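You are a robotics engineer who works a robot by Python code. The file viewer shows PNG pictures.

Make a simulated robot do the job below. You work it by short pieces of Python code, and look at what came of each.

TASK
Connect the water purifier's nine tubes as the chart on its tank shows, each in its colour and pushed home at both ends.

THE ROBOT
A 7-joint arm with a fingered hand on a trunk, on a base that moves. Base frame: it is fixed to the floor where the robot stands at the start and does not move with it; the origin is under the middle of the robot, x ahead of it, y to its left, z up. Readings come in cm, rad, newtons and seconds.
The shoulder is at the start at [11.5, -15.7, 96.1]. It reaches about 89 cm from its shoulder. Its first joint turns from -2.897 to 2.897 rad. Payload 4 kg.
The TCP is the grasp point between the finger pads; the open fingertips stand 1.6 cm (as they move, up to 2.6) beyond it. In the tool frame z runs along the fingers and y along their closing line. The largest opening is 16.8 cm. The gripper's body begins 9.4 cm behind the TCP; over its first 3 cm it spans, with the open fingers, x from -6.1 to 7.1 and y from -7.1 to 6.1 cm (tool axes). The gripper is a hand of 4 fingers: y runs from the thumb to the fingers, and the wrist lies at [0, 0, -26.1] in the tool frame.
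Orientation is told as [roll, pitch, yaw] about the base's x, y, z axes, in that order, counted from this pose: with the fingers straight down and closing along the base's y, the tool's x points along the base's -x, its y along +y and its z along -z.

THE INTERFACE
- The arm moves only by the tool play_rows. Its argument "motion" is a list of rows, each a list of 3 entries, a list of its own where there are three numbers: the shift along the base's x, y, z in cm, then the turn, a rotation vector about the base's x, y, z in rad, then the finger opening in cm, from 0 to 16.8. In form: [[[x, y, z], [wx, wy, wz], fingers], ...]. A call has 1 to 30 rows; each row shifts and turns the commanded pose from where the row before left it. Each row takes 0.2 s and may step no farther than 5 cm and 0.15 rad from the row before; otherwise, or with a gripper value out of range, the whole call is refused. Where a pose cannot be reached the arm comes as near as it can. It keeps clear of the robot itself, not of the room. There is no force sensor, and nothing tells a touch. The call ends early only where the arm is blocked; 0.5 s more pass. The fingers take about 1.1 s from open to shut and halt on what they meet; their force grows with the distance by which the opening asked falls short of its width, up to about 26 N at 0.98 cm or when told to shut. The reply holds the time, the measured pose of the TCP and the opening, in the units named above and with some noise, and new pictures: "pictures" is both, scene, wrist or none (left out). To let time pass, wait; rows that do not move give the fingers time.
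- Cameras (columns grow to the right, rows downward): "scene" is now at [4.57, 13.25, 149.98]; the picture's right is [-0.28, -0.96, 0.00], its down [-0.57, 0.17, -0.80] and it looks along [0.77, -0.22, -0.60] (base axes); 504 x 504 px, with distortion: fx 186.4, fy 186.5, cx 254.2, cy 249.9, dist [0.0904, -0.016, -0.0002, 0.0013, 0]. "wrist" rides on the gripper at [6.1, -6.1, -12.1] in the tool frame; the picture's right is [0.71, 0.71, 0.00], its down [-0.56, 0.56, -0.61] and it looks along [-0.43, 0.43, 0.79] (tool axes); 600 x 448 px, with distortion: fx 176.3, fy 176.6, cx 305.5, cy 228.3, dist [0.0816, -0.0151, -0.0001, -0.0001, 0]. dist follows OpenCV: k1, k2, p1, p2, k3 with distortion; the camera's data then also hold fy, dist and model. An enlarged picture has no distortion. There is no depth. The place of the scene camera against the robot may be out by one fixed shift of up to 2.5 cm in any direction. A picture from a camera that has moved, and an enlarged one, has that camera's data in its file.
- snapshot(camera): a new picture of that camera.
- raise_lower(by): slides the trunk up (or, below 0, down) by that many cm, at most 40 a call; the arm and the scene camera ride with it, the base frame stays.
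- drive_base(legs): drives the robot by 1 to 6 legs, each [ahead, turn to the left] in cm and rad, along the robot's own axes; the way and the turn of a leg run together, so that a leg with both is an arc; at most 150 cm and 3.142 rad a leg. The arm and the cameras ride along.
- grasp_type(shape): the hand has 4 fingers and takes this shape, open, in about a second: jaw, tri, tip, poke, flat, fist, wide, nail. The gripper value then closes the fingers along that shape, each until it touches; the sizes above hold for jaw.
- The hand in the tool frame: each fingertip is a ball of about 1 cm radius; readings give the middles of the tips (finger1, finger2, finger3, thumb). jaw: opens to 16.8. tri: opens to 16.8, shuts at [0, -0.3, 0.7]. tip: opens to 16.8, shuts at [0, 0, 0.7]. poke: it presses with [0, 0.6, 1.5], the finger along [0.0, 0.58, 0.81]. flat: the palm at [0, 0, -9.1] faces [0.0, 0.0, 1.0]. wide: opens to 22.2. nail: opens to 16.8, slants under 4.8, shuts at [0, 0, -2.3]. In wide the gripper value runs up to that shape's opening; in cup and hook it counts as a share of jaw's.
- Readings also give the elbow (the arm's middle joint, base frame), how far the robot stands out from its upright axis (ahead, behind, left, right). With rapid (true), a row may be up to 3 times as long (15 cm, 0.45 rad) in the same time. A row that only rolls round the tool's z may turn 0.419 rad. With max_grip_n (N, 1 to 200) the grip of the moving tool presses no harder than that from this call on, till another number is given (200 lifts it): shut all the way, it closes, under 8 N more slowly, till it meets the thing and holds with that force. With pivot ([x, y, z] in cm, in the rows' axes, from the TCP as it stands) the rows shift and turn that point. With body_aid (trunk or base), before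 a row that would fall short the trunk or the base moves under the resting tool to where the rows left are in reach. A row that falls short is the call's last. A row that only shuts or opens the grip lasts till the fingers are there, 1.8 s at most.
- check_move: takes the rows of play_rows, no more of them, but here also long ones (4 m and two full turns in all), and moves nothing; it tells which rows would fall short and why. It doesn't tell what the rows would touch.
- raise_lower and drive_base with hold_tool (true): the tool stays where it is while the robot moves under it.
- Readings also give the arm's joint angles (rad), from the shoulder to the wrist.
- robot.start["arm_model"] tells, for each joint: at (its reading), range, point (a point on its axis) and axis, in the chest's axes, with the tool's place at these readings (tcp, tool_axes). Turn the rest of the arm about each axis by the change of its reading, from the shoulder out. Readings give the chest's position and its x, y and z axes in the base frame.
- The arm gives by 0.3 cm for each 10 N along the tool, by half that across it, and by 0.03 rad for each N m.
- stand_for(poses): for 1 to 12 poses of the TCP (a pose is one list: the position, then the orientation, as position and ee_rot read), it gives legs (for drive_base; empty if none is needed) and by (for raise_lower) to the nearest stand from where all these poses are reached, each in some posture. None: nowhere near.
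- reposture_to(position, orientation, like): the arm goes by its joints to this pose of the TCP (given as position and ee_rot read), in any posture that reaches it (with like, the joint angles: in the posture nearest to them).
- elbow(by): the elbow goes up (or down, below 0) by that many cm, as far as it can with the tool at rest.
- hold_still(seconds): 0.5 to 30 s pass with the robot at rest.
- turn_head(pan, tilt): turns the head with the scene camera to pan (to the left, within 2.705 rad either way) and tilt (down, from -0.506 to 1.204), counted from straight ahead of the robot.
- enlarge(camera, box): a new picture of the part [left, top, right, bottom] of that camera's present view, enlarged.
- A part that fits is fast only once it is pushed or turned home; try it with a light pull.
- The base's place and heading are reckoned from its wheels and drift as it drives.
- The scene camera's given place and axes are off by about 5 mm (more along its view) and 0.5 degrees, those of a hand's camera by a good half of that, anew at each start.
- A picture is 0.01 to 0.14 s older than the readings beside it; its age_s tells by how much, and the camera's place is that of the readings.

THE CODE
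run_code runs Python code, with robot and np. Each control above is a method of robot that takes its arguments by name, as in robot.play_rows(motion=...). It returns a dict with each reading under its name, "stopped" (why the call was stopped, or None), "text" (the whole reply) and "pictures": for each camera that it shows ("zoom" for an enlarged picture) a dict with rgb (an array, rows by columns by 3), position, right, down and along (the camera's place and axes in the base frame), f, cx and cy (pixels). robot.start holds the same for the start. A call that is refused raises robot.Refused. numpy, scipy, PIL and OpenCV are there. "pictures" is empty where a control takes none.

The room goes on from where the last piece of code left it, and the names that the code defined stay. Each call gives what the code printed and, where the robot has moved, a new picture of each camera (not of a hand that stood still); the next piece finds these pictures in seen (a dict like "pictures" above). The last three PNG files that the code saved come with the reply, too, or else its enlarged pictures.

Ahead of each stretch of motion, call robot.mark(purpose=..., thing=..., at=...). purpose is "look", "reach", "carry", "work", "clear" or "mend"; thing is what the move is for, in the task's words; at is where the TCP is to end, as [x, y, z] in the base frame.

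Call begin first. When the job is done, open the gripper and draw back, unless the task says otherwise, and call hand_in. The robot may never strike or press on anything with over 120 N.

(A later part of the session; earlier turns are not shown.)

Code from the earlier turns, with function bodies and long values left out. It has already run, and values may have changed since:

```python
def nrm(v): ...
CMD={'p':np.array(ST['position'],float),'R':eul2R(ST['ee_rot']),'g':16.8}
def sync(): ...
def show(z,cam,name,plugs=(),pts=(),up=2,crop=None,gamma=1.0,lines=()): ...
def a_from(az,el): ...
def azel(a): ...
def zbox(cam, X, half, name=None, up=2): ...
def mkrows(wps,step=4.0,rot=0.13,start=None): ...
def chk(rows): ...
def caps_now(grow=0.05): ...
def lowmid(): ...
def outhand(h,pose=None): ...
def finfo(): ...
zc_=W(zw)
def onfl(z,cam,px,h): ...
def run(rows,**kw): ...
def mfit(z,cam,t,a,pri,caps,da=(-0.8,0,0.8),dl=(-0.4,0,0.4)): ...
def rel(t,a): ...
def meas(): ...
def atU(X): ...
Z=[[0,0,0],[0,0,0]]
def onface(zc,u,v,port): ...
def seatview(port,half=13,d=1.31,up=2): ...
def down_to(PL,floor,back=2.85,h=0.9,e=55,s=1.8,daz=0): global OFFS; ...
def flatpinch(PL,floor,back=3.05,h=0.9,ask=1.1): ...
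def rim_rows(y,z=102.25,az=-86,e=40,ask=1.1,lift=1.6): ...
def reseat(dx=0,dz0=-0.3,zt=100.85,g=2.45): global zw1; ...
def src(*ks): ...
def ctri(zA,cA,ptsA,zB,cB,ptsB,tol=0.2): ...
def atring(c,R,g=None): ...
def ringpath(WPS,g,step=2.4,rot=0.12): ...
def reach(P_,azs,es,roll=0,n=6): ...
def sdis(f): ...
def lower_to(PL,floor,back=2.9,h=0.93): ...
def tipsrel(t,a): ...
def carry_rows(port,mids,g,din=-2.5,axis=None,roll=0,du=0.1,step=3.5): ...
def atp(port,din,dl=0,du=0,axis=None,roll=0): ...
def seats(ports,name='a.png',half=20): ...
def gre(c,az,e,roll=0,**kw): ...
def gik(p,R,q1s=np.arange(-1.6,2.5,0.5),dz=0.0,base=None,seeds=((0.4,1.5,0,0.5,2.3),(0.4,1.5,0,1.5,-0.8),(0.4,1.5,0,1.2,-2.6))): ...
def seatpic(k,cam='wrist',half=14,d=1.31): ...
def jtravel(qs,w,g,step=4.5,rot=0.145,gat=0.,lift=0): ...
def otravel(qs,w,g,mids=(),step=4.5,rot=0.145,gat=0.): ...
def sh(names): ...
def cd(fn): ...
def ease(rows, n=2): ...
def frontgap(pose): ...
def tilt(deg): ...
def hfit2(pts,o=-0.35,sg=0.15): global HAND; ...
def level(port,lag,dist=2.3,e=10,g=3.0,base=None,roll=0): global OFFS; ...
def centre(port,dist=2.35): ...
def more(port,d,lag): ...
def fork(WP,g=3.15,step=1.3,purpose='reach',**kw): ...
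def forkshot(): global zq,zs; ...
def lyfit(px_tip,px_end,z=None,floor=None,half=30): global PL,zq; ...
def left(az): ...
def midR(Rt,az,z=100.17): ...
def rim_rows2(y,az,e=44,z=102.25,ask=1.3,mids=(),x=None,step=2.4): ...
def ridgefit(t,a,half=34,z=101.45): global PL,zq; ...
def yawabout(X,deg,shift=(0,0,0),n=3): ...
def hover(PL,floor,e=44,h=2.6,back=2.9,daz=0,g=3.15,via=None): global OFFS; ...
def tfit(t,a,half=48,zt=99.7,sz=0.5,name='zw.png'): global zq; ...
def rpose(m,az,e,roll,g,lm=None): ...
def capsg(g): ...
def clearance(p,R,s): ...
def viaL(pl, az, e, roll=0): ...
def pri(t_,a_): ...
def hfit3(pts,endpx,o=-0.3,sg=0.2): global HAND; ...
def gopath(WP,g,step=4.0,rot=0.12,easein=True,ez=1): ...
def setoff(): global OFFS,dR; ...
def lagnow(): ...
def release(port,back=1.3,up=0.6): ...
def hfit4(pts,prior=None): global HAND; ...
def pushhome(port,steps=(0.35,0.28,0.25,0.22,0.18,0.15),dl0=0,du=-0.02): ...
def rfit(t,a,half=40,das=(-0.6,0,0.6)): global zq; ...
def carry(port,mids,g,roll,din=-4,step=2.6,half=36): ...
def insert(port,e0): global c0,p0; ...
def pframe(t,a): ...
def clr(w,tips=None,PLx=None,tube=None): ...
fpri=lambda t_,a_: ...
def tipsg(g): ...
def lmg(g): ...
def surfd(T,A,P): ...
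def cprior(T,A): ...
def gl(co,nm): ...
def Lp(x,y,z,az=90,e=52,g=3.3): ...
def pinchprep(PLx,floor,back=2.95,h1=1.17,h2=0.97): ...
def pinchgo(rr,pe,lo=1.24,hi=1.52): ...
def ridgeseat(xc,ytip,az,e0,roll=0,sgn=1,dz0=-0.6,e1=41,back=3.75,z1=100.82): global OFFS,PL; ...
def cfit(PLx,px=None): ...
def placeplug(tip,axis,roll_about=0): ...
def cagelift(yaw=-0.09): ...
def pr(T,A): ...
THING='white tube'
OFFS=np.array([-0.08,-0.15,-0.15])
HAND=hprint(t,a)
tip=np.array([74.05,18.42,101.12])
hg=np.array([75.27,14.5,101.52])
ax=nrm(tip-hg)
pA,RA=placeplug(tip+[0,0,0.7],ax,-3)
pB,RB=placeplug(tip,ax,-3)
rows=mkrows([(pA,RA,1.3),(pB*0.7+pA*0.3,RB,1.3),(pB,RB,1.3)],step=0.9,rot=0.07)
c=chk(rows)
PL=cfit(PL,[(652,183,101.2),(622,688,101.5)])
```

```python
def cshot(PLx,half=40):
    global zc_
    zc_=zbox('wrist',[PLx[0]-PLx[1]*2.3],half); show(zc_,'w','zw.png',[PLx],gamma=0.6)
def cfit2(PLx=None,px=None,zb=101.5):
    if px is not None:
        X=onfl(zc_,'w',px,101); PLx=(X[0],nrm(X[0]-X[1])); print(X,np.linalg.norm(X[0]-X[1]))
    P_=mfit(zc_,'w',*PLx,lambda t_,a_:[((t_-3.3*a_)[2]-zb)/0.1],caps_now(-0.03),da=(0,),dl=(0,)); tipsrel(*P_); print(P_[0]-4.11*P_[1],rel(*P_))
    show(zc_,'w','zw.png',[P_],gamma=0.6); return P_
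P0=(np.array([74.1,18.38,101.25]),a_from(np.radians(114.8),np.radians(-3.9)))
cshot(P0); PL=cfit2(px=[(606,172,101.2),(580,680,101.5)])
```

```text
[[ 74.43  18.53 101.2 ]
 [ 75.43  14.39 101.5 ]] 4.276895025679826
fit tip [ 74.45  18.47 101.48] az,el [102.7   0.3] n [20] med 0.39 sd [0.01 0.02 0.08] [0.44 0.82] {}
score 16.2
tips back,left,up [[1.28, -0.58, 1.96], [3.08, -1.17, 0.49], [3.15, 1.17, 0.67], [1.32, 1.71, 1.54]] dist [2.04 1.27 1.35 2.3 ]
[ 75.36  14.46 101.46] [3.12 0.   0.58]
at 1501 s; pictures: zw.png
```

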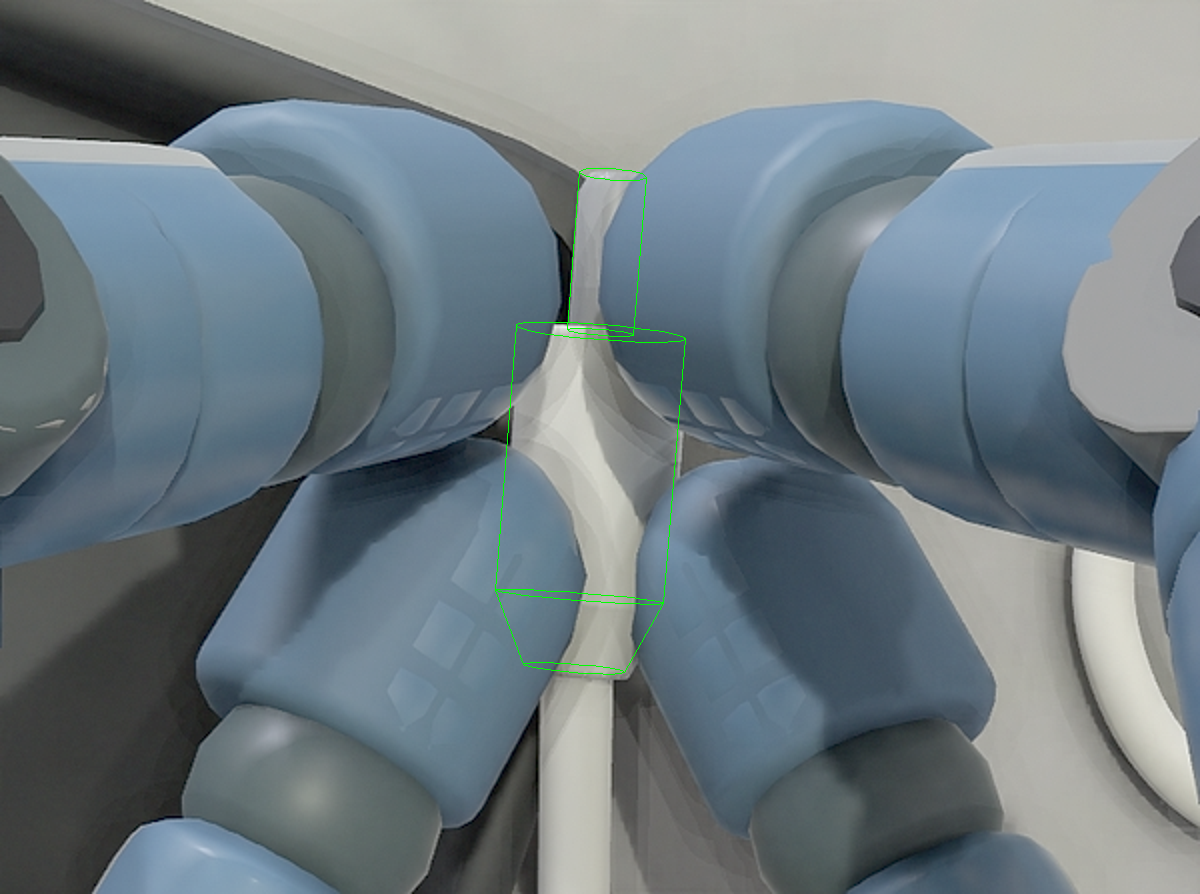

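```python
def sink(PLx,az,e,roll,back=3.55,z1=100.82,off=(-0.1,-0.25,-0.05),g=2.95,dl=0):
    global OFFS
    t,a=PLx; ah=nrm(a*[1,1,0]); m=t-ah*back+np.array([-ah[1],ah[0],0])*dl; m[2]=z1
    OFFS=np.array(off); lm_=lowmid()
    w1=rpose(m*[1,1,0]*0.6+lm_*[1,1,0]*0.4+[0,0,0.5*(lm_[2]-0.2+z1)],az,e+1.5,roll,g,lmg(g)); w2=rpose(m,az,e,roll,g,lmg(g))
    rows=mkrows([(w1[0],w1[1],g),(w2[0],w2[1],g)],step=0.5,rot=0.07)
    if 'every row' in chk(rows)['text']:
        robot.mark(purpose='reach',thing=THING,at=w2[0].tolist())
        run([Z+[g]]+rows,max_grip_n=2); finfo(); print(lowmid(),m)
        cshot(PLx); return cfit2(PLx)
PL=sink(PL,104,44,-6)
```

```text
5 rows: every row is in reach
t 1502.9 stop None cmd [ 74.97  15.92 102.59] read-cmd [-0.04 -0.35 -0.05] g 2.86 q [ 0.12  0.11  0.66  1.44 -1.36  0.81  1.45]
   err [-0.05 -0.29 -0.14] [-0.01 -0.   -0.01]
g 2.86 tips(u,w,z): cam side [ 1.69 -1.69  0.71] [1.73 1.7  0.67] far side [-1.67 -1.7   0.72] [-1.71  1.68  0.7 ] z world [103.33 100.94 100.57 103.03]
[ 75.27  15.02 100.75] [ 75.24  15.01 100.82]
fit tip [ 74.25  18.19 101.39] az,el [111.1  -2.6] n [39] med 0.95 sd [0.01 0.02 0.06] [0.25 0.8 ] {}
score 23.0
tips back,left,up [[1.26, -1.53, 1.89], [3.5, -1.48, -0.62], [3.08, 1.86, -0.97], [0.81, 1.82, 1.6]] dist [2.43 1.6  2.09 2.42]
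[ 75.73  14.36 101.58] [ 3.29  0.19 -0.79]
at 1503 s; pictures: scene, wrist, zw.png
```

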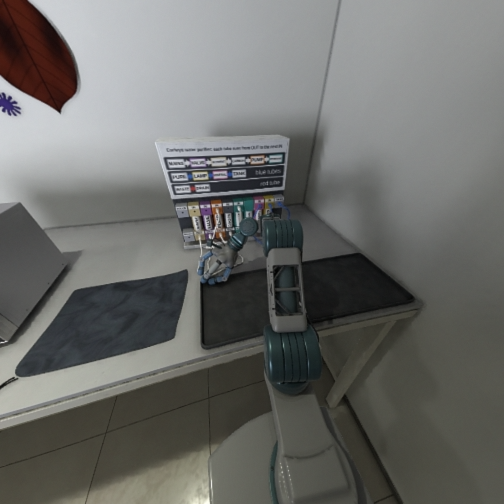

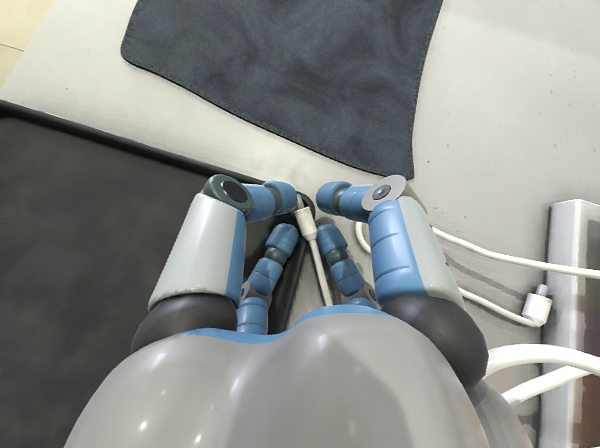

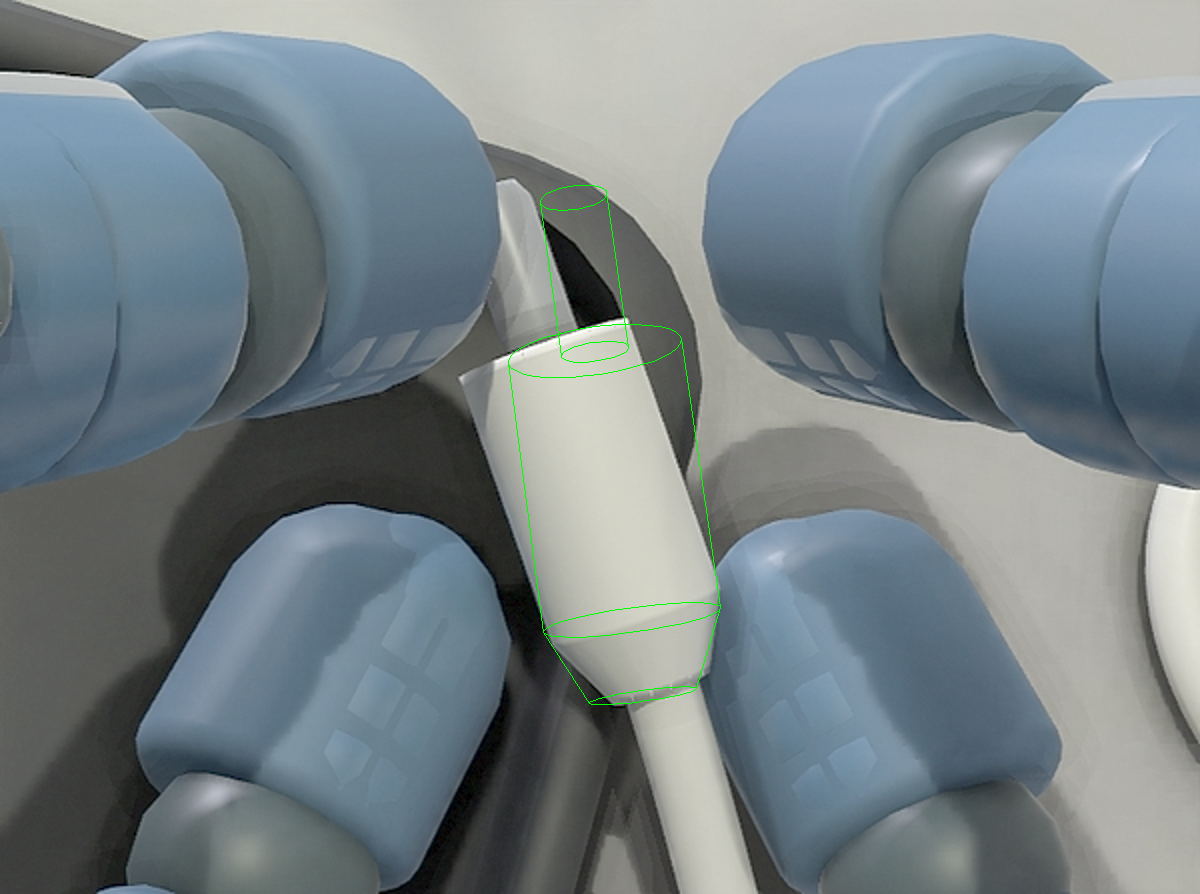

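```python
PL=cfit2(px=[(497,186,101.3),(656,692,101.5)])
t,a=PL
for az,roll,e in ((110,-8,44),(113,-11,44),(116,-14,44)):
    m=t-nrm(a*[1,1,0])*3.55; m[2]=100.8
    w=rpose(m,az,e,roll,2.95,lmg(2.95)); print(az,m,clr(w,PLx=PL)); chk(mkrows([(w[0],w[1],2.95)],step=0.5,rot=0.07))
```

```text
[[ 73.62  18.15 101.3 ]
 [ 75.83  14.42 101.5 ]] 4.336896281427785
fit tip [ 73.58  17.88 101.99] az,el [123.7   8. ] n [68] med 0.47 sd [0.01 0.01 0.04] [0.17 0.58] {}
score 61.4
tips back,left,up [[1.39, -1.96, 1.55], [3.98, -1.4, -0.51], [2.94, 1.77, -1.03], [0.29, 1.21, 1.09]] dist [2.5  1.49 2.05 1.63]
[ 75.84  14.5  101.42] [ 3.46  0.19 -0.77]
110 [ 75.55  14.93 100.8 ] {'TR': [1.79, 3.41, 0.86], 'LR': [0.46, 1.01, 0.12], 'LL': [-0.08, -0.02, 0.26], 'TL': [2.27, 2.47, 0.37]}
2 rows: every row is in reach
113 [ 75.55  14.93 100.8 ] {'TR': [1.85, 3.48, 0.73], 'LR': [0.44, 1.1, 0.09], 'LL': [-0.14, -0.12, 0.31], 'TL': [2.32, 2.36, 0.48]}
3 rows: every row is in reach
116 [ 75.55  14.93 100.8 ] {'TR': [1.9, 3.53, 0.61], 'LR': [0.41, 1.19, 0.05], 'LL': [-0.22, -0.22, 0.35], 'TL': [2.36, 2.25, 0.61]}
4 rows: every row is in reach
at 1503 s; pictures: scene, wrist, zw.png
```

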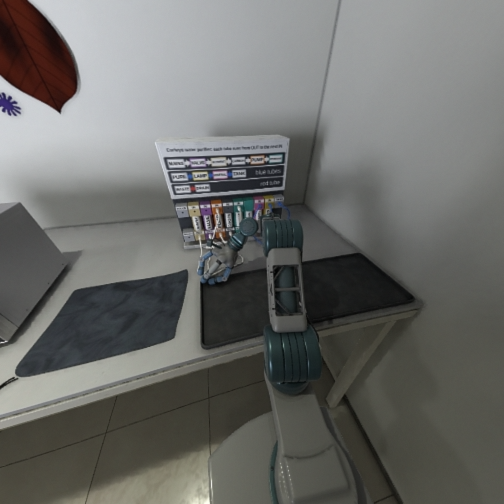

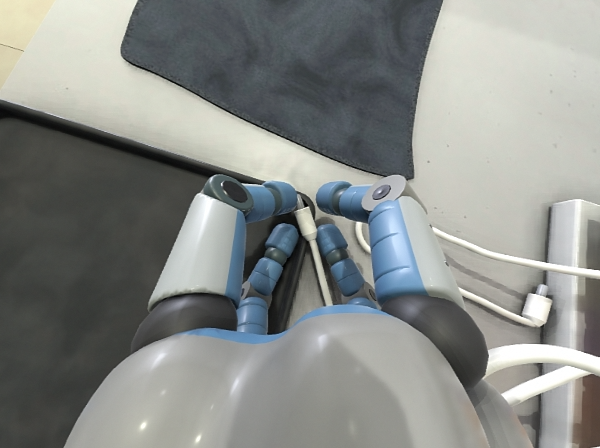

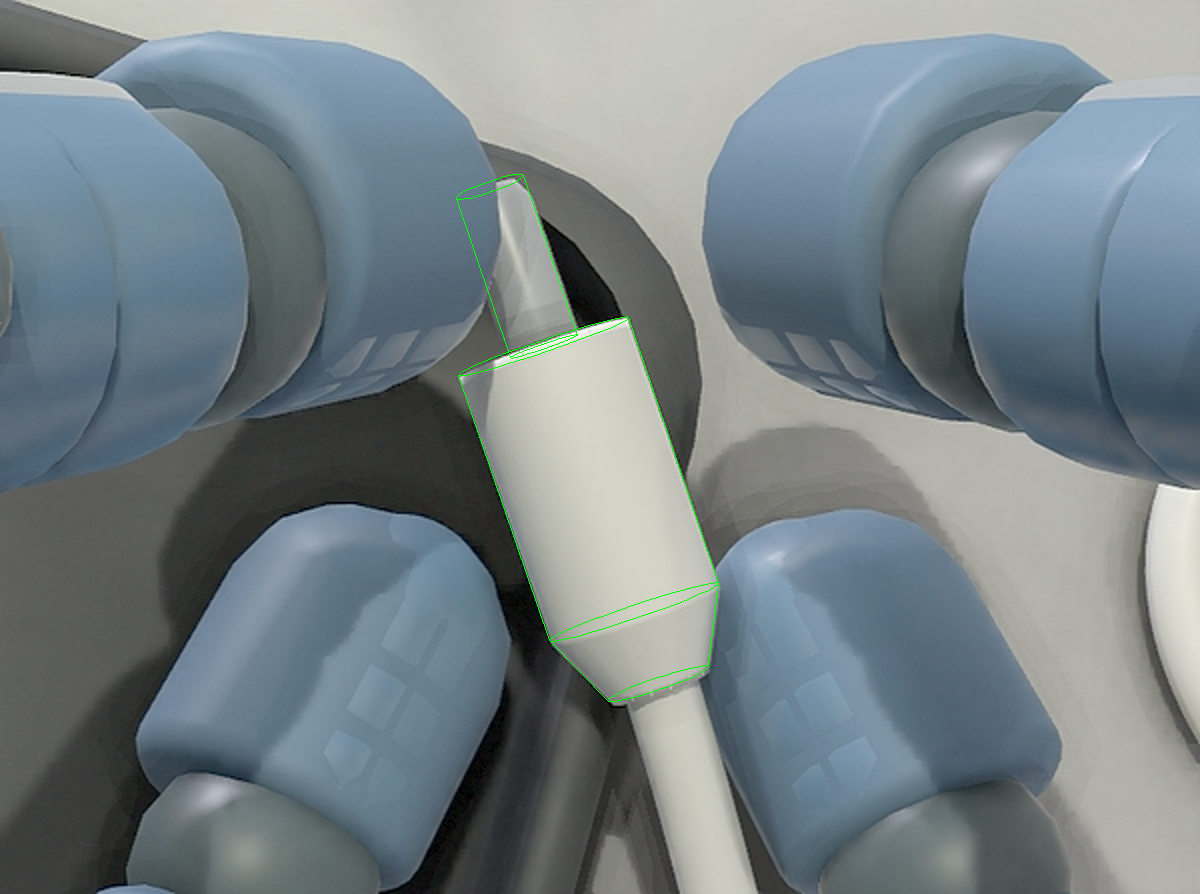

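```python
setoff(); OFFS=meas()[0]-CMD['p']
w=rpose((75.36,15.14,100.86),113,44,-10,2.95,lmg(2.95)); print(clr(w,PLx=PL))
rows=mkrows([(w[0],w[1],2.95)],step=0.5,rot=0.06)
if 'every row' in chk(rows)['text']:
    run(rows,max_grip_n=2); finfo(); cshot(PL); PL=cfit2(PL)
```

```text
{'TR': [1.89, 3.52, 0.78], 'LR': [0.27, 1.13, -0.01], 'LL': [0.06, -0.03, 0.32], 'TL': [2.5, 2.46, 0.63]}
3 rows: every row is in reach
t 1504.1 stop None cmd [ 74.84  15.97 102.7 ] read-cmd [-0.08 -0.32 -0.  ] g 2.86 q [ 0.3  -0.16  0.78  1.24 -1.46  0.81  1.5 ]
   err [-0.   -0.27 -0.07] [-0.01  0.01 -0.03]
g 2.86 tips(u,w,z): cam side [ 1.69 -1.69  0.71] [1.73 1.7  0.67] far side [-1.67 -1.7   0.72] [-1.71  1.68  0.7 ] z world [103.6  101.21 100.65 103.11]
fit tip [ 73.38  17.88 102.08] az,el [124.4   8.1] n [79] med 0.43 sd [0.01 0.01 0.03] [0.16 0.47] {}
score 69.0
tips back,left,up [[0.97, -1.72, 1.67], [3.64, -1.58, -0.36], [3.01, 1.68, -1.01], [0.29, 1.54, 1.08]] dist [2.4  1.62 1.96 1.88]
[ 75.68  14.52 101.5 ] [ 3.33  0.05 -0.69]
at 1505 s; pictures: scene, wrist, zw.png
```

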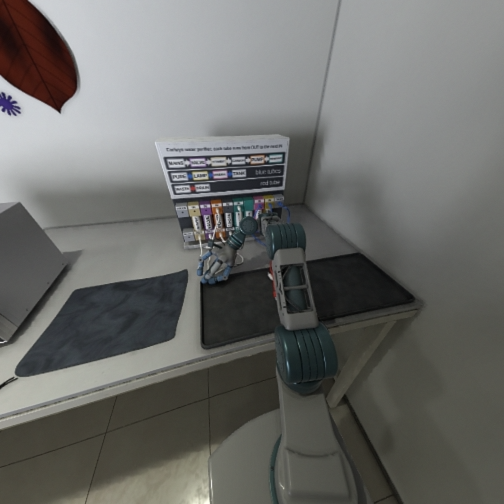

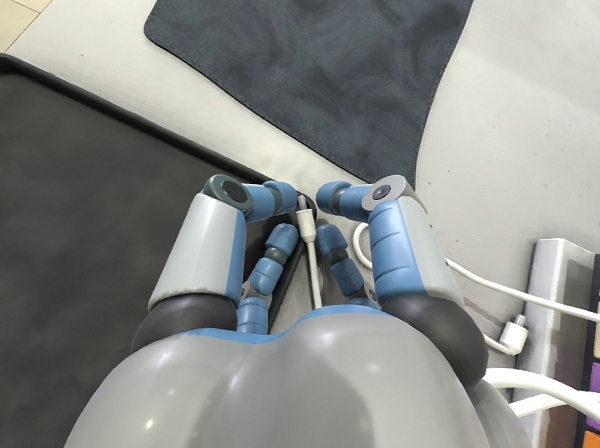

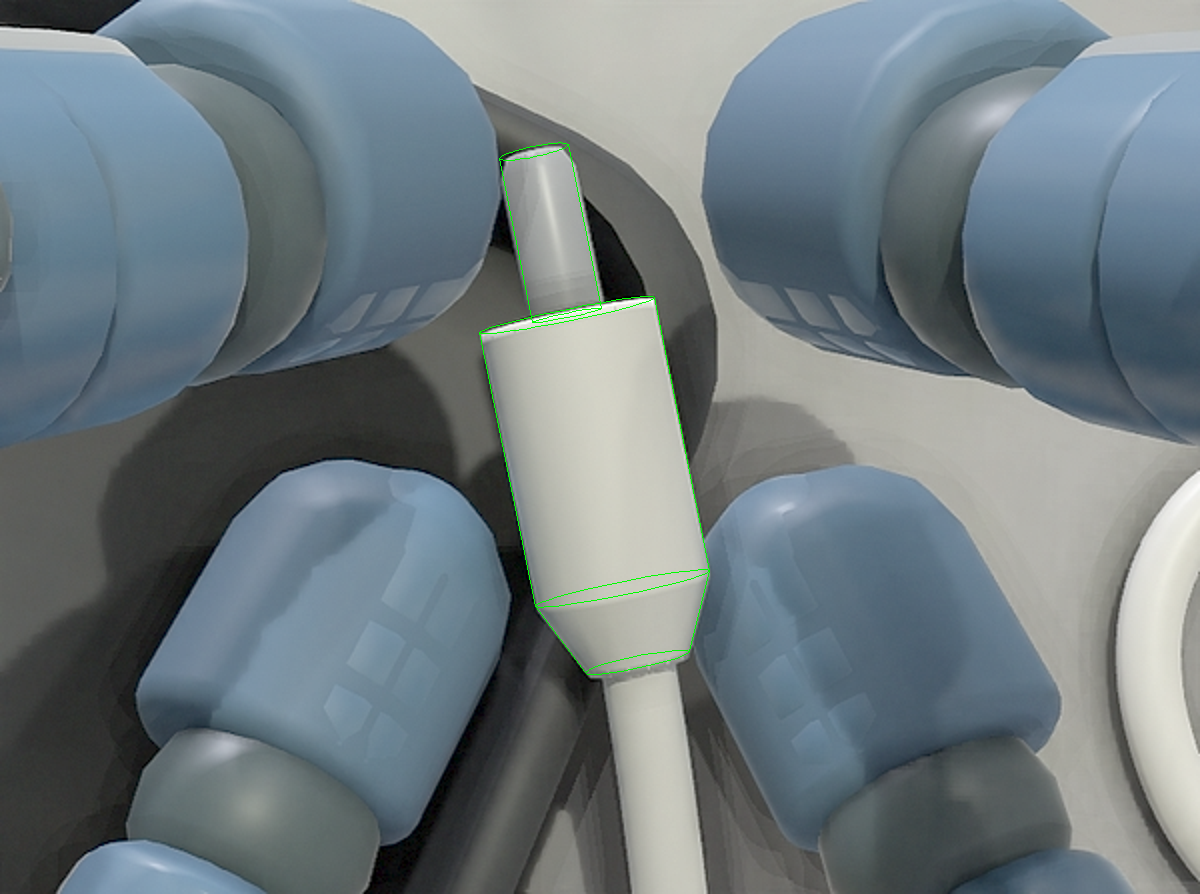

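```python
OFFS=meas()[0]-CMD['p']; lm_=lowmid(); print(lm_)
ah=nrm(PL[1]*[1,1,0])
for az,e,roll in ((112,41,-9),(113,40,-9),(113,42,-10)):
    m=lm_-ah*0.24+[-0.08,0,-0.02]
    w=rpose(m,az,e,roll,2.95,lmg(2.95)); print(az,e,m,clr(w,PLx=PL)); chk(mkrows([(w[0],w[1],2.95)],step=0.5,rot=0.06))
```

```text
[ 75.14  15.21 100.93]
112 41 [ 75.2   15.01 100.91] {'TR': [2.04, 3.67, 0.81], 'LR': [0.16, 1.16, -0.03], 'LL': [0.23, 0.04, 0.37], 'TL': [2.69, 2.67, 0.63]}
1 rows: every row is in reach
113 40 [ 75.2   15.01 100.91] {'TR': [2.07, 3.7, 0.8], 'LR': [0.15, 1.16, -0.03], 'LL': [0.21, 0.03, 0.38], 'TL': [2.72, 2.71, 0.68]}
2 rows: every row is in reach
113 42 [ 75.2   15.01 100.91] {'TR': [2.02, 3.13, 0.75], 'LR': [0.15, 1.18, -0.04], 'LL': [0.21, 0.01, 0.39], 'TL': [2.69, 2.59, 0.65]}
1 rows: every row is in reach
at 1505 s; pictures: scene, wrist
```

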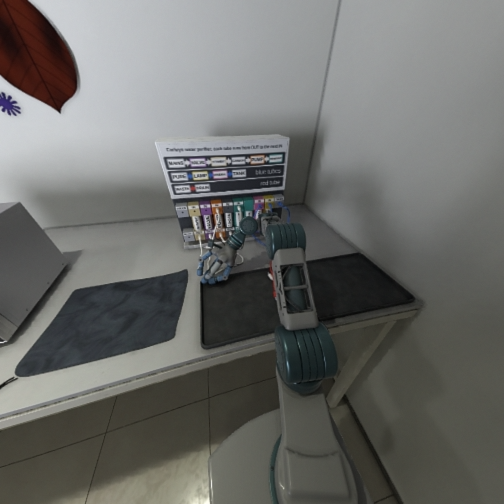

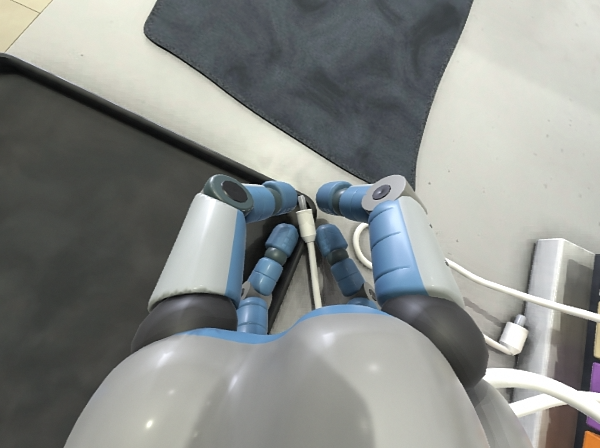

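```python
m=lm_-ah*0.24+[0.0,0,-0.02]
w=rpose(m,113,40,-9,2.95,lmg(2.95)); run(mkrows([(w[0],w[1],2.95)],step=0.5,rot=0.06),max_grip_n=2); finfo(); cshot(PL); PL=cfit2(PL)
```

```text
t 1505.4 stop None cmd [ 74.98  15.7  102.75] read-cmd [-0.28  0.08 -0.2 ] g 2.86 q [ 0.35 -0.23  0.79  1.22 -1.47  0.8   1.52]
   err [-0.33 -0.07 -0.18] [-0.05 -0.02 -0.04]
g 2.86 tips(u,w,z): cam side [ 1.69 -1.69  0.71] [1.73 1.7  0.67] far side [-1.67 -1.7   0.72] [-1.71  1.68  0.7 ] z world [103.57 101.15 100.6  103.08]
fit tip [ 73.42  17.78 102.1 ] az,el [124.    8.1] n [79] med 0.43 sd [0.01 0.01 0.03] [0.16 0.48] {}
score 67.9
tips back,left,up [[0.94, -1.72, 1.61], [3.59, -1.59, -0.45], [2.97, 1.67, -1.1], [0.27, 1.54, 1.03]] dist [2.36 1.66 2.   1.85]
[ 75.7   14.4  101.52] [ 3.28  0.04 -0.77]
at 1506 s; pictures: scene, wrist, zw.png
```

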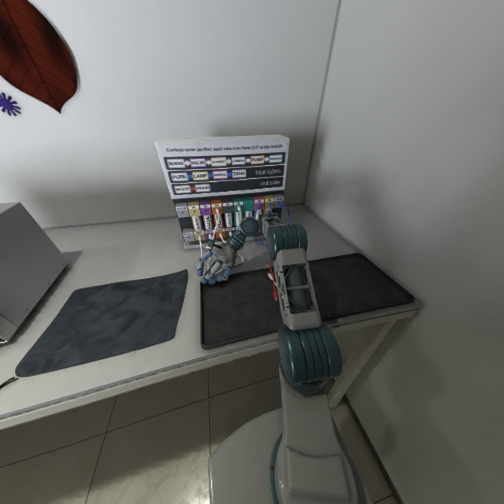

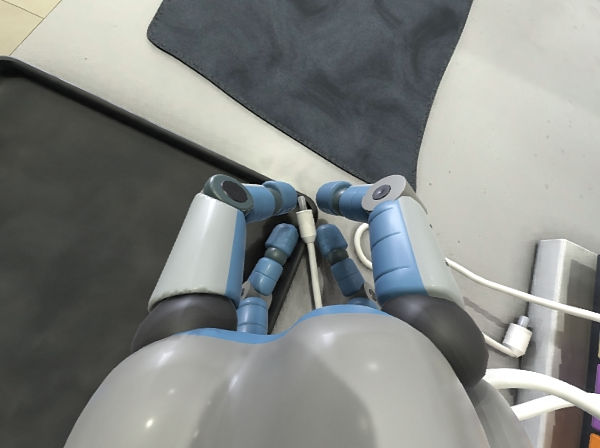

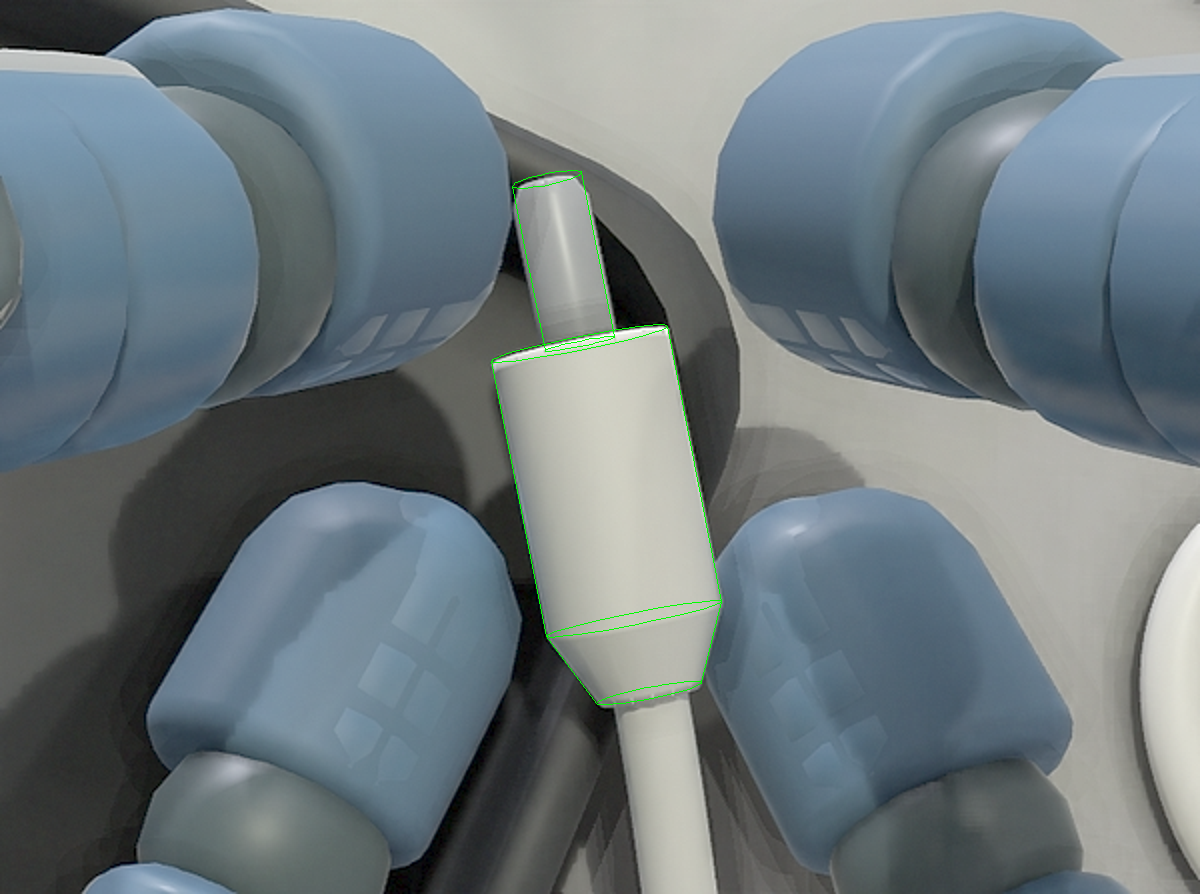

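```python
OFFS=np.array([-0.1,-0.2,-0.05]); lm_=lowmid(); print(lm_)
m=lm_-ah*0.28+[0.0,0,0.0]; m[2]=100.9
w=rpose(m,107,39,-9,2.95,lmg(2.95)); print(m,clr(w,PLx=PL)); run(mkrows([(w[0],w[1],2.95)],step=0.5,rot=0.06),max_grip_n=2); finfo(); print(lowmid()); cshot(PL); PL=cfit2(PL)
```

```text
[ 75.15  15.15 100.87]
[ 75.3   14.92 100.9 ] {'TR': [2.11, 3.73, 0.99], 'LR': [0.3, 1.14, 0.05], 'LL': [0.22, 0.01, 0.29], 'TL': [2.57, 2.73, 0.48]}
t 1506.6 stop None cmd [ 74.96  15.58 102.71] read-cmd [-0.37 -0.   -0.27] g 2.86 q [ 0.42 -0.3   0.68  1.42 -1.3   0.72  1.41]
   err [-0.47  0.09 -0.21] [-0.06 -0.02 -0.04]
g 2.86 tips(u,w,z): cam side [ 1.69 -1.69  0.71] [1.73 1.7  0.67] far side [-1.67 -1.7   0.72] [-1.71  1.68  0.7 ] z world [103.52 101.08 100.52 103.03]
[ 74.92  15.13 100.8 ]
fit tip [ 73.19  17.9  102.05] az,el [124.    7.8] n [70] med 0.25 sd [0.01 0.01 0.04] [0.18 0.55] {}
score 64.0
tips back,left,up [[1.28, -1.82, 1.66], [3.88, -1.47, -0.45], [2.93, 1.7, -1.14], [0.28, 1.35, 1.03]] dist [2.47 1.54 2.05 1.69]
[ 75.47  14.53 101.49] [ 3.4   0.11 -0.79]
at 1507 s; pictures: scene, wrist, zw.png
```

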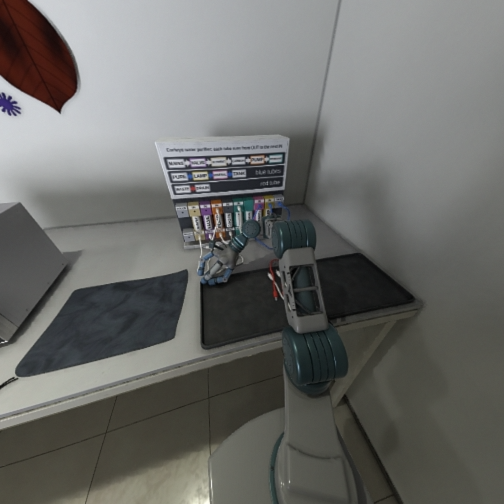

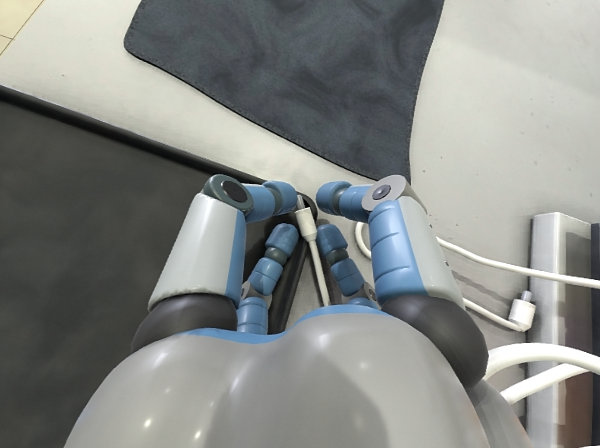

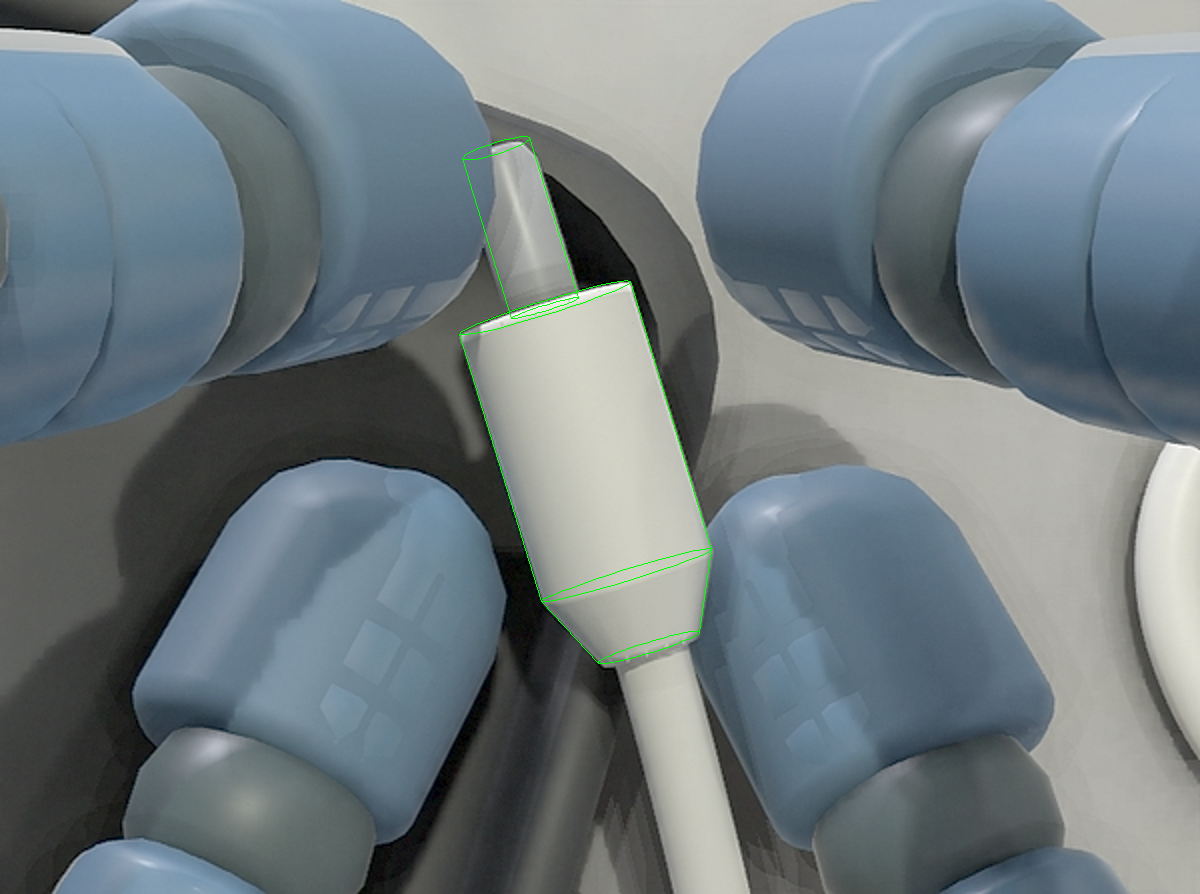

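```python
OFFS=np.array([-0.1,-0.25,-0.05]); lm_=lowmid()
m=np.array([75.2,14.92,100.92])
w=rpose(m,110,44,-8,2.95,lmg(2.95)); print(m,clr(w,PLx=PL)); run(mkrows([(w[0],w[1],2.95)],step=0.5,rot=0.06),max_grip_n=2); finfo(); print(lowmid()); cshot(PL); PL=cfit2(PL)
```

```text
[ 75.2   14.92 100.92] {'TR': [1.9, 3.53, 0.92], 'LR': [0.18, 1.13, 0.12], 'LL': [0.28, 0.1, 0.23], 'TL': [2.6, 2.59, 0.39]}
t 1507.6 stop None cmd [ 74.82  15.76 102.68] read-cmd [-0.37 -0.02 -0.19] g 2.86 q [ 0.39 -0.3   0.67  1.38 -1.28  0.81  1.45]
   err [-0.47 -0.01 -0.15] [-0.06 -0.02 -0.04]
g 2.86 tips(u,w,z): cam side [ 1.69 -1.69  0.71] [1.73 1.7  0.67] far side [-1.67 -1.7   0.72] [-1.71  1.68  0.7 ] z world [103.35 101.11 100.61 102.92]
[ 74.84  15.11 100.86]
fit tip [ 73.32  17.62 103.26] az,el [131.5  42.3] n [57] med 1.0 sd [0.01 0.03 0.08] [0.3  0.82] {}
score 45.6
tips back,left,up [[0.77, -1.69, 0.83], [4.05, -1.0, 0.79], [3.43, 2.08, -0.45], [0.06, 1.39, -0.39]] dist [1.88 1.27 2.13 1.45]
[ 75.34  15.35 100.49] [3.74 0.54 0.17]
at 1508 s; pictures: scene, wrist, zw.png
```

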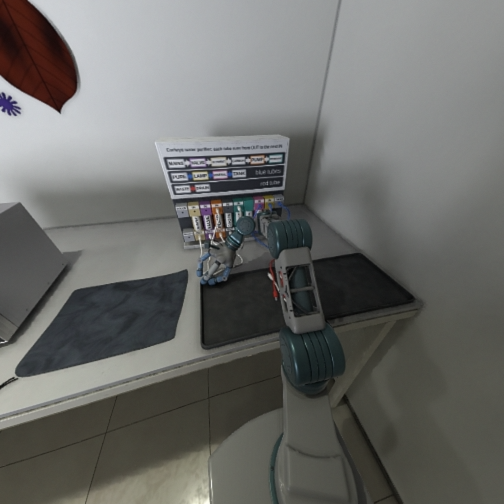

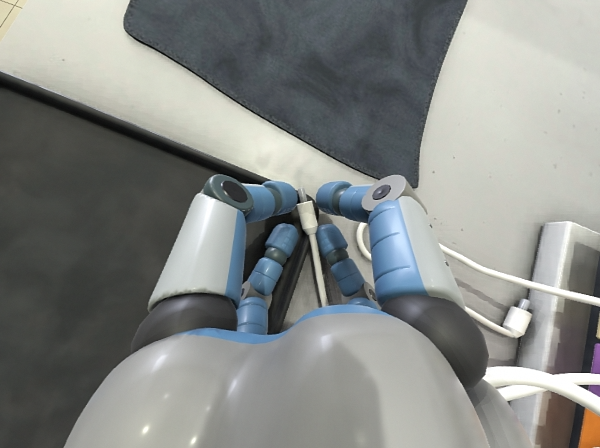

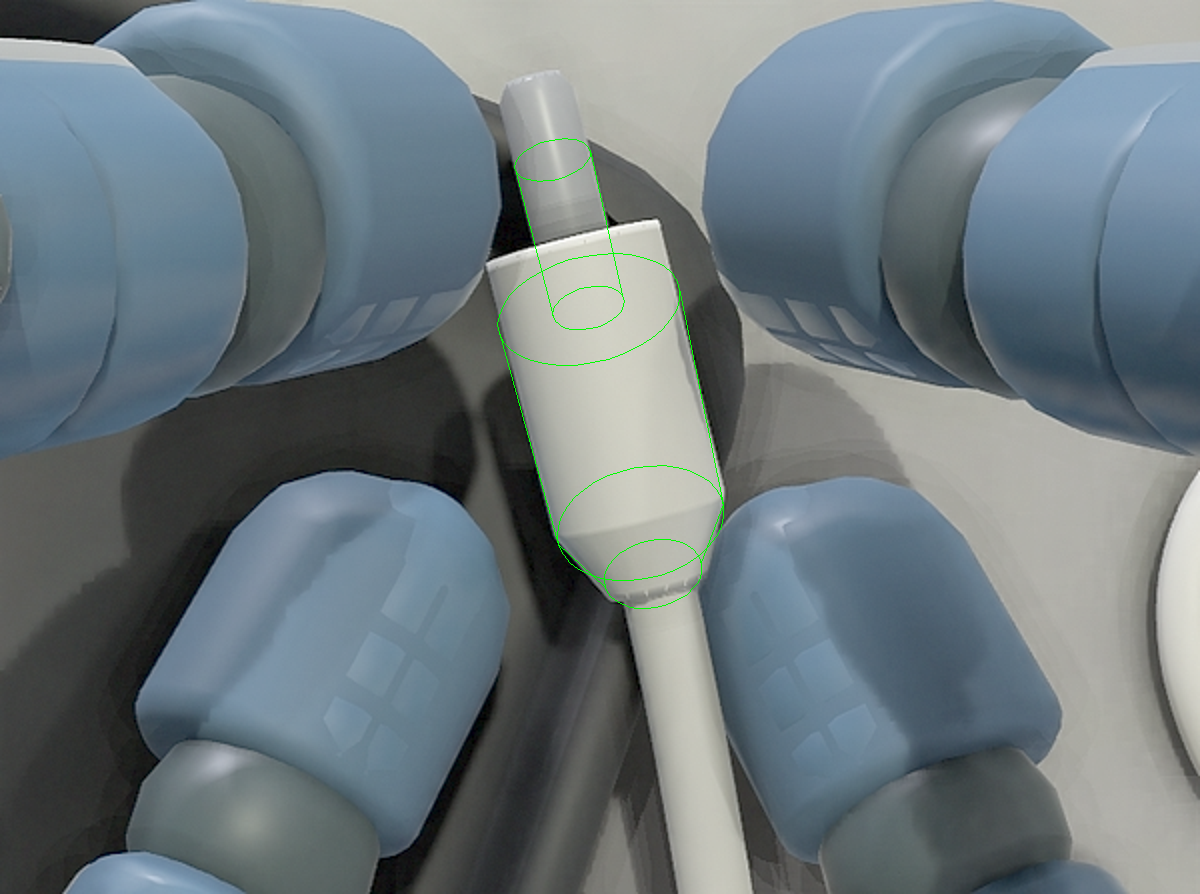

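```python
sync(); OFFS=np.zeros(3); dR=np.eye(3)
R_=meas()[1]; zt=R_[:,2]; print('az,e',np.degrees(azel(zt)))
PL=cfit2(px=[(532,76,102.0),(658,598,101.5)])
```

```text
az,e [ 99.07 -47.03]
[[ 73.01  18.57 102.  ]
 [ 75.29  15.06 101.5 ]] 4.2146420269896705
fit tip [ 73.    18.56 102.01] az,el [123.4   7. ] n [72] med 0.34 sd [0.01 0.01 0.04] [0.16 0.53] {}
score 61.1
tips back,left,up [[1.66, -1.58, 1.56], [4.4, -1.24, -0.36], [3.62, 1.99, -0.96], [0.83, 1.66, 1.03]] dist [2.22 1.3  2.21 1.95]
[ 75.24  15.16 101.51] [ 4.01  0.37 -0.66]
at 1508 s; pictures: zw.png
```

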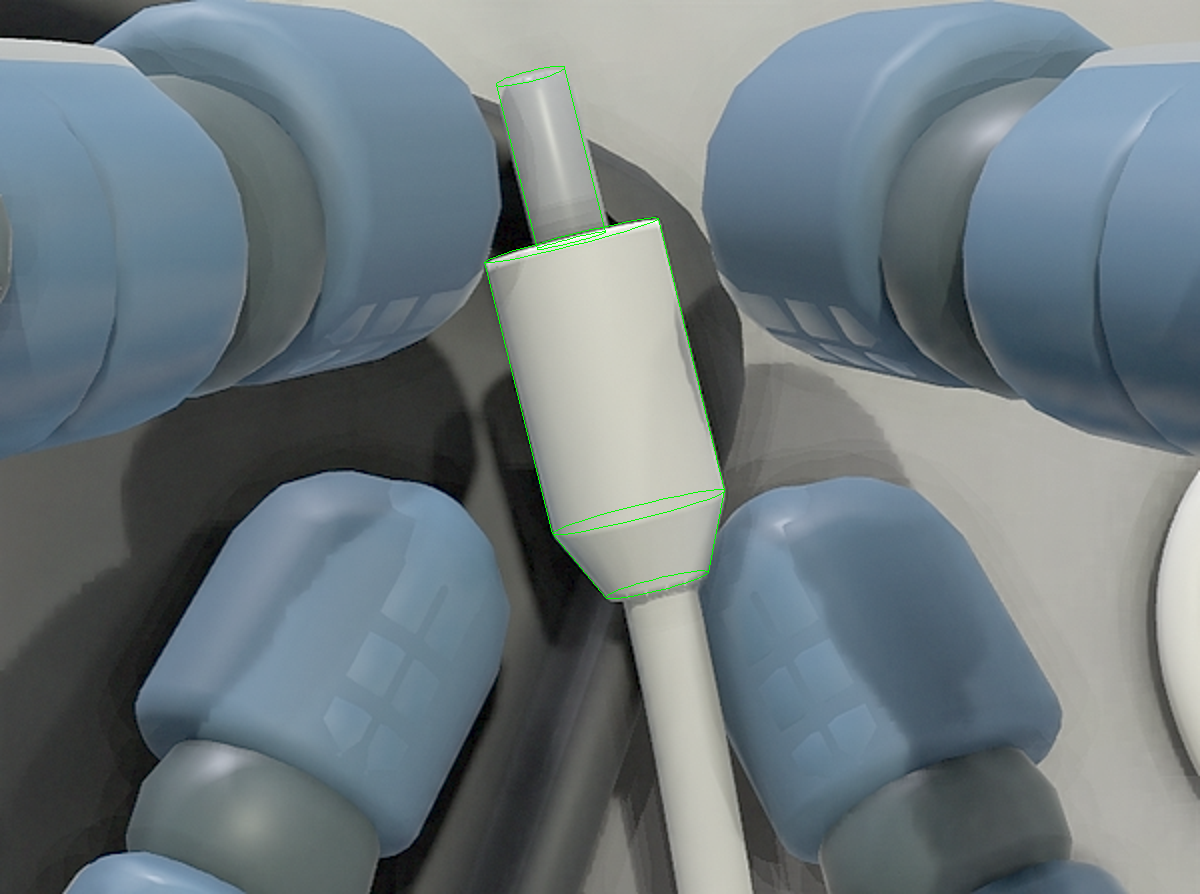

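```python
m=np.array([75.06,15.6,100.88])
w=rpose(m,109,42,-8,2.95,lmg(2.95)); print(m,clr(w,PLx=PL)); rows=mkrows([(w[0],w[1],2.95)],step=0.4,rot=0.05)
if 'every row' in chk(rows)['text']:
    run(rows,max_grip_n=2); finfo(); print(lowmid()); cshot(PL); PL=cfit2(PL)
```

```text
[ 75.06  15.6  100.88] {'TR': [1.94, 3.57, 1.02], 'LR': [0.03, 1.1, 0.22], 'LL': [0.45, 0.05, 0.17], 'TL': [2.71, 2.63, 0.35]}
3 rows: every row is in reach
t 1509.2 stop None cmd [ 74.6   16.14 102.61] read-cmd [ 0.11 -0.09  0.08] g 2.86 q [ 0.35 -0.22  0.79  1.23 -1.46  0.78  1.54]
   err [ 0.15  0.09 -0.  ] [ 0. -0. -0.]
g 2.86 tips(u,w,z): cam side [ 1.69 -1.69  0.71] [1.73 1.7  0.67] far side [-1.67 -1.7   0.72] [-1.71  1.68  0.7 ] z world [103.62 101.14 100.65 103.2 ]
[ 75.19  15.75 100.9 ]
fit tip [ 73.07  18.69 101.84] az,el [122.7   4.5] n [56] med 0.49 sd [0.01 0.01 0.05] [0.21 0.79] {}
score 50.8
tips back,left,up [[1.59, -2.01, 1.91], [4.03, -1.82, -0.38], [3.32, 1.43, -0.93], [0.83, 1.26, 1.43]] dist [2.77 1.86 1.71 1.91]
[ 75.28  15.24 101.52] [ 3.68 -0.2  -0.66]
at 1509 s; pictures: scene, wrist, zw.png
```

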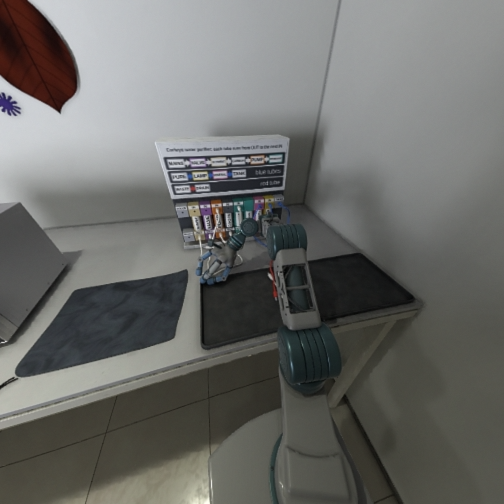

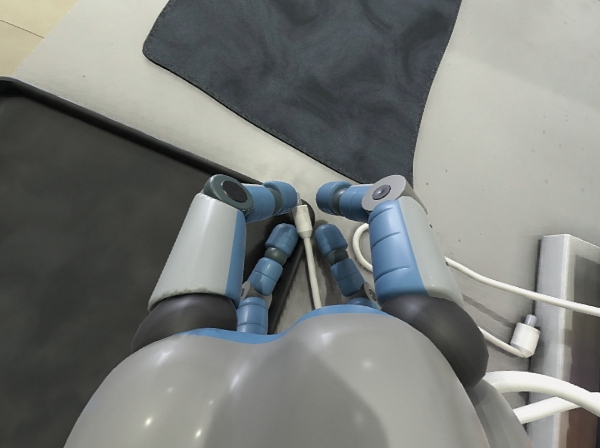

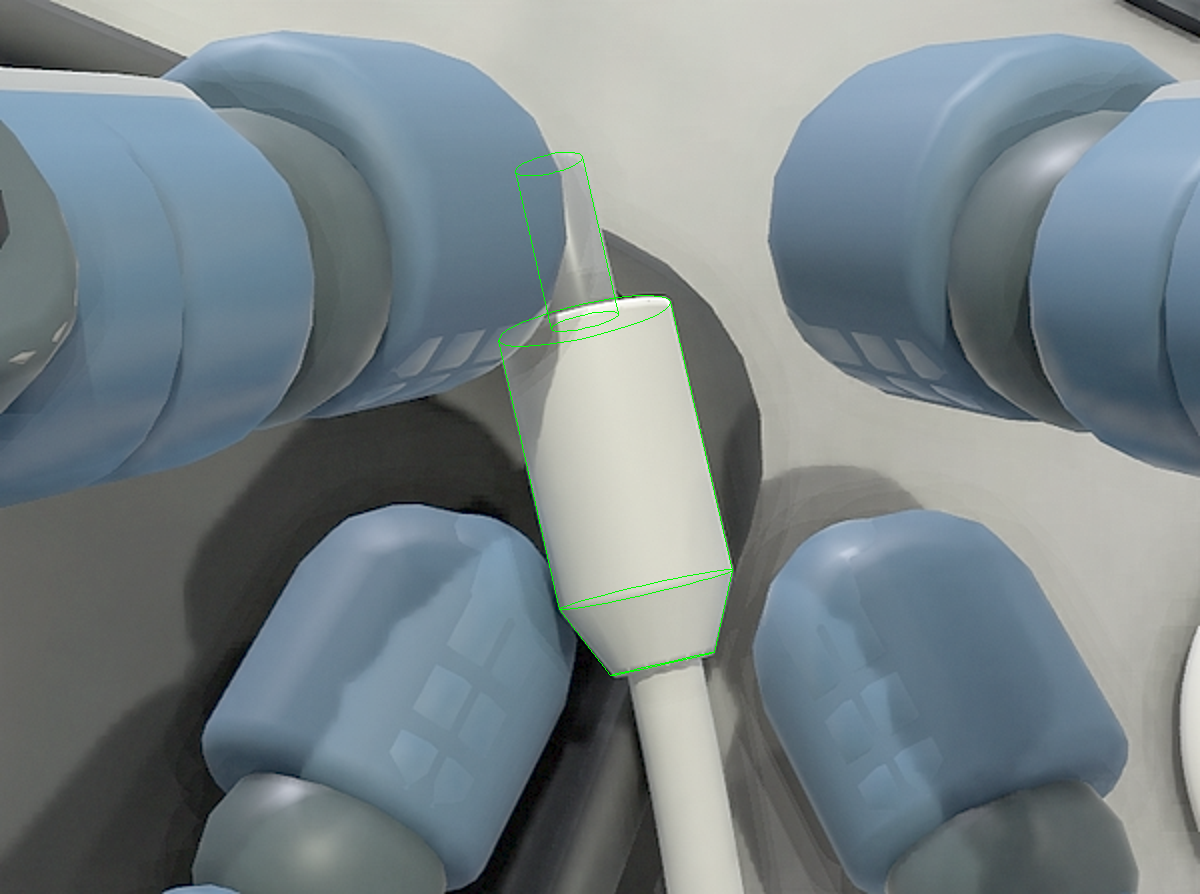

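```python
run([[[-0.22,0.05,0],[0,0,0],2.95]],max_grip_n=2,quiet=True); print(lowmid(),rel(*PL))
cagelift(yaw=-0.1)
```

```text
[ 74.9   15.77 100.93] [ 3.52  0.02 -0.65]
g 1.92 tips(u,w,z): cam side [ 0.74 -0.76  0.22] [0.84 0.8  0.41] far side [-1.42 -1.39  0.58] [-1.07  1.13  0.64] z world [103.15 101.41 101.27 102.88]
g 1.82 tips(u,w,z): cam side [ 0.73 -0.64  0.23] [0.7  0.67 0.29] far side [-1.3  -1.37  0.59] [-1.07  1.13  0.64] z world [105.83 104.2  103.99 105.59]
at 1512 s; pictures: scene, wrist, zw.png
```

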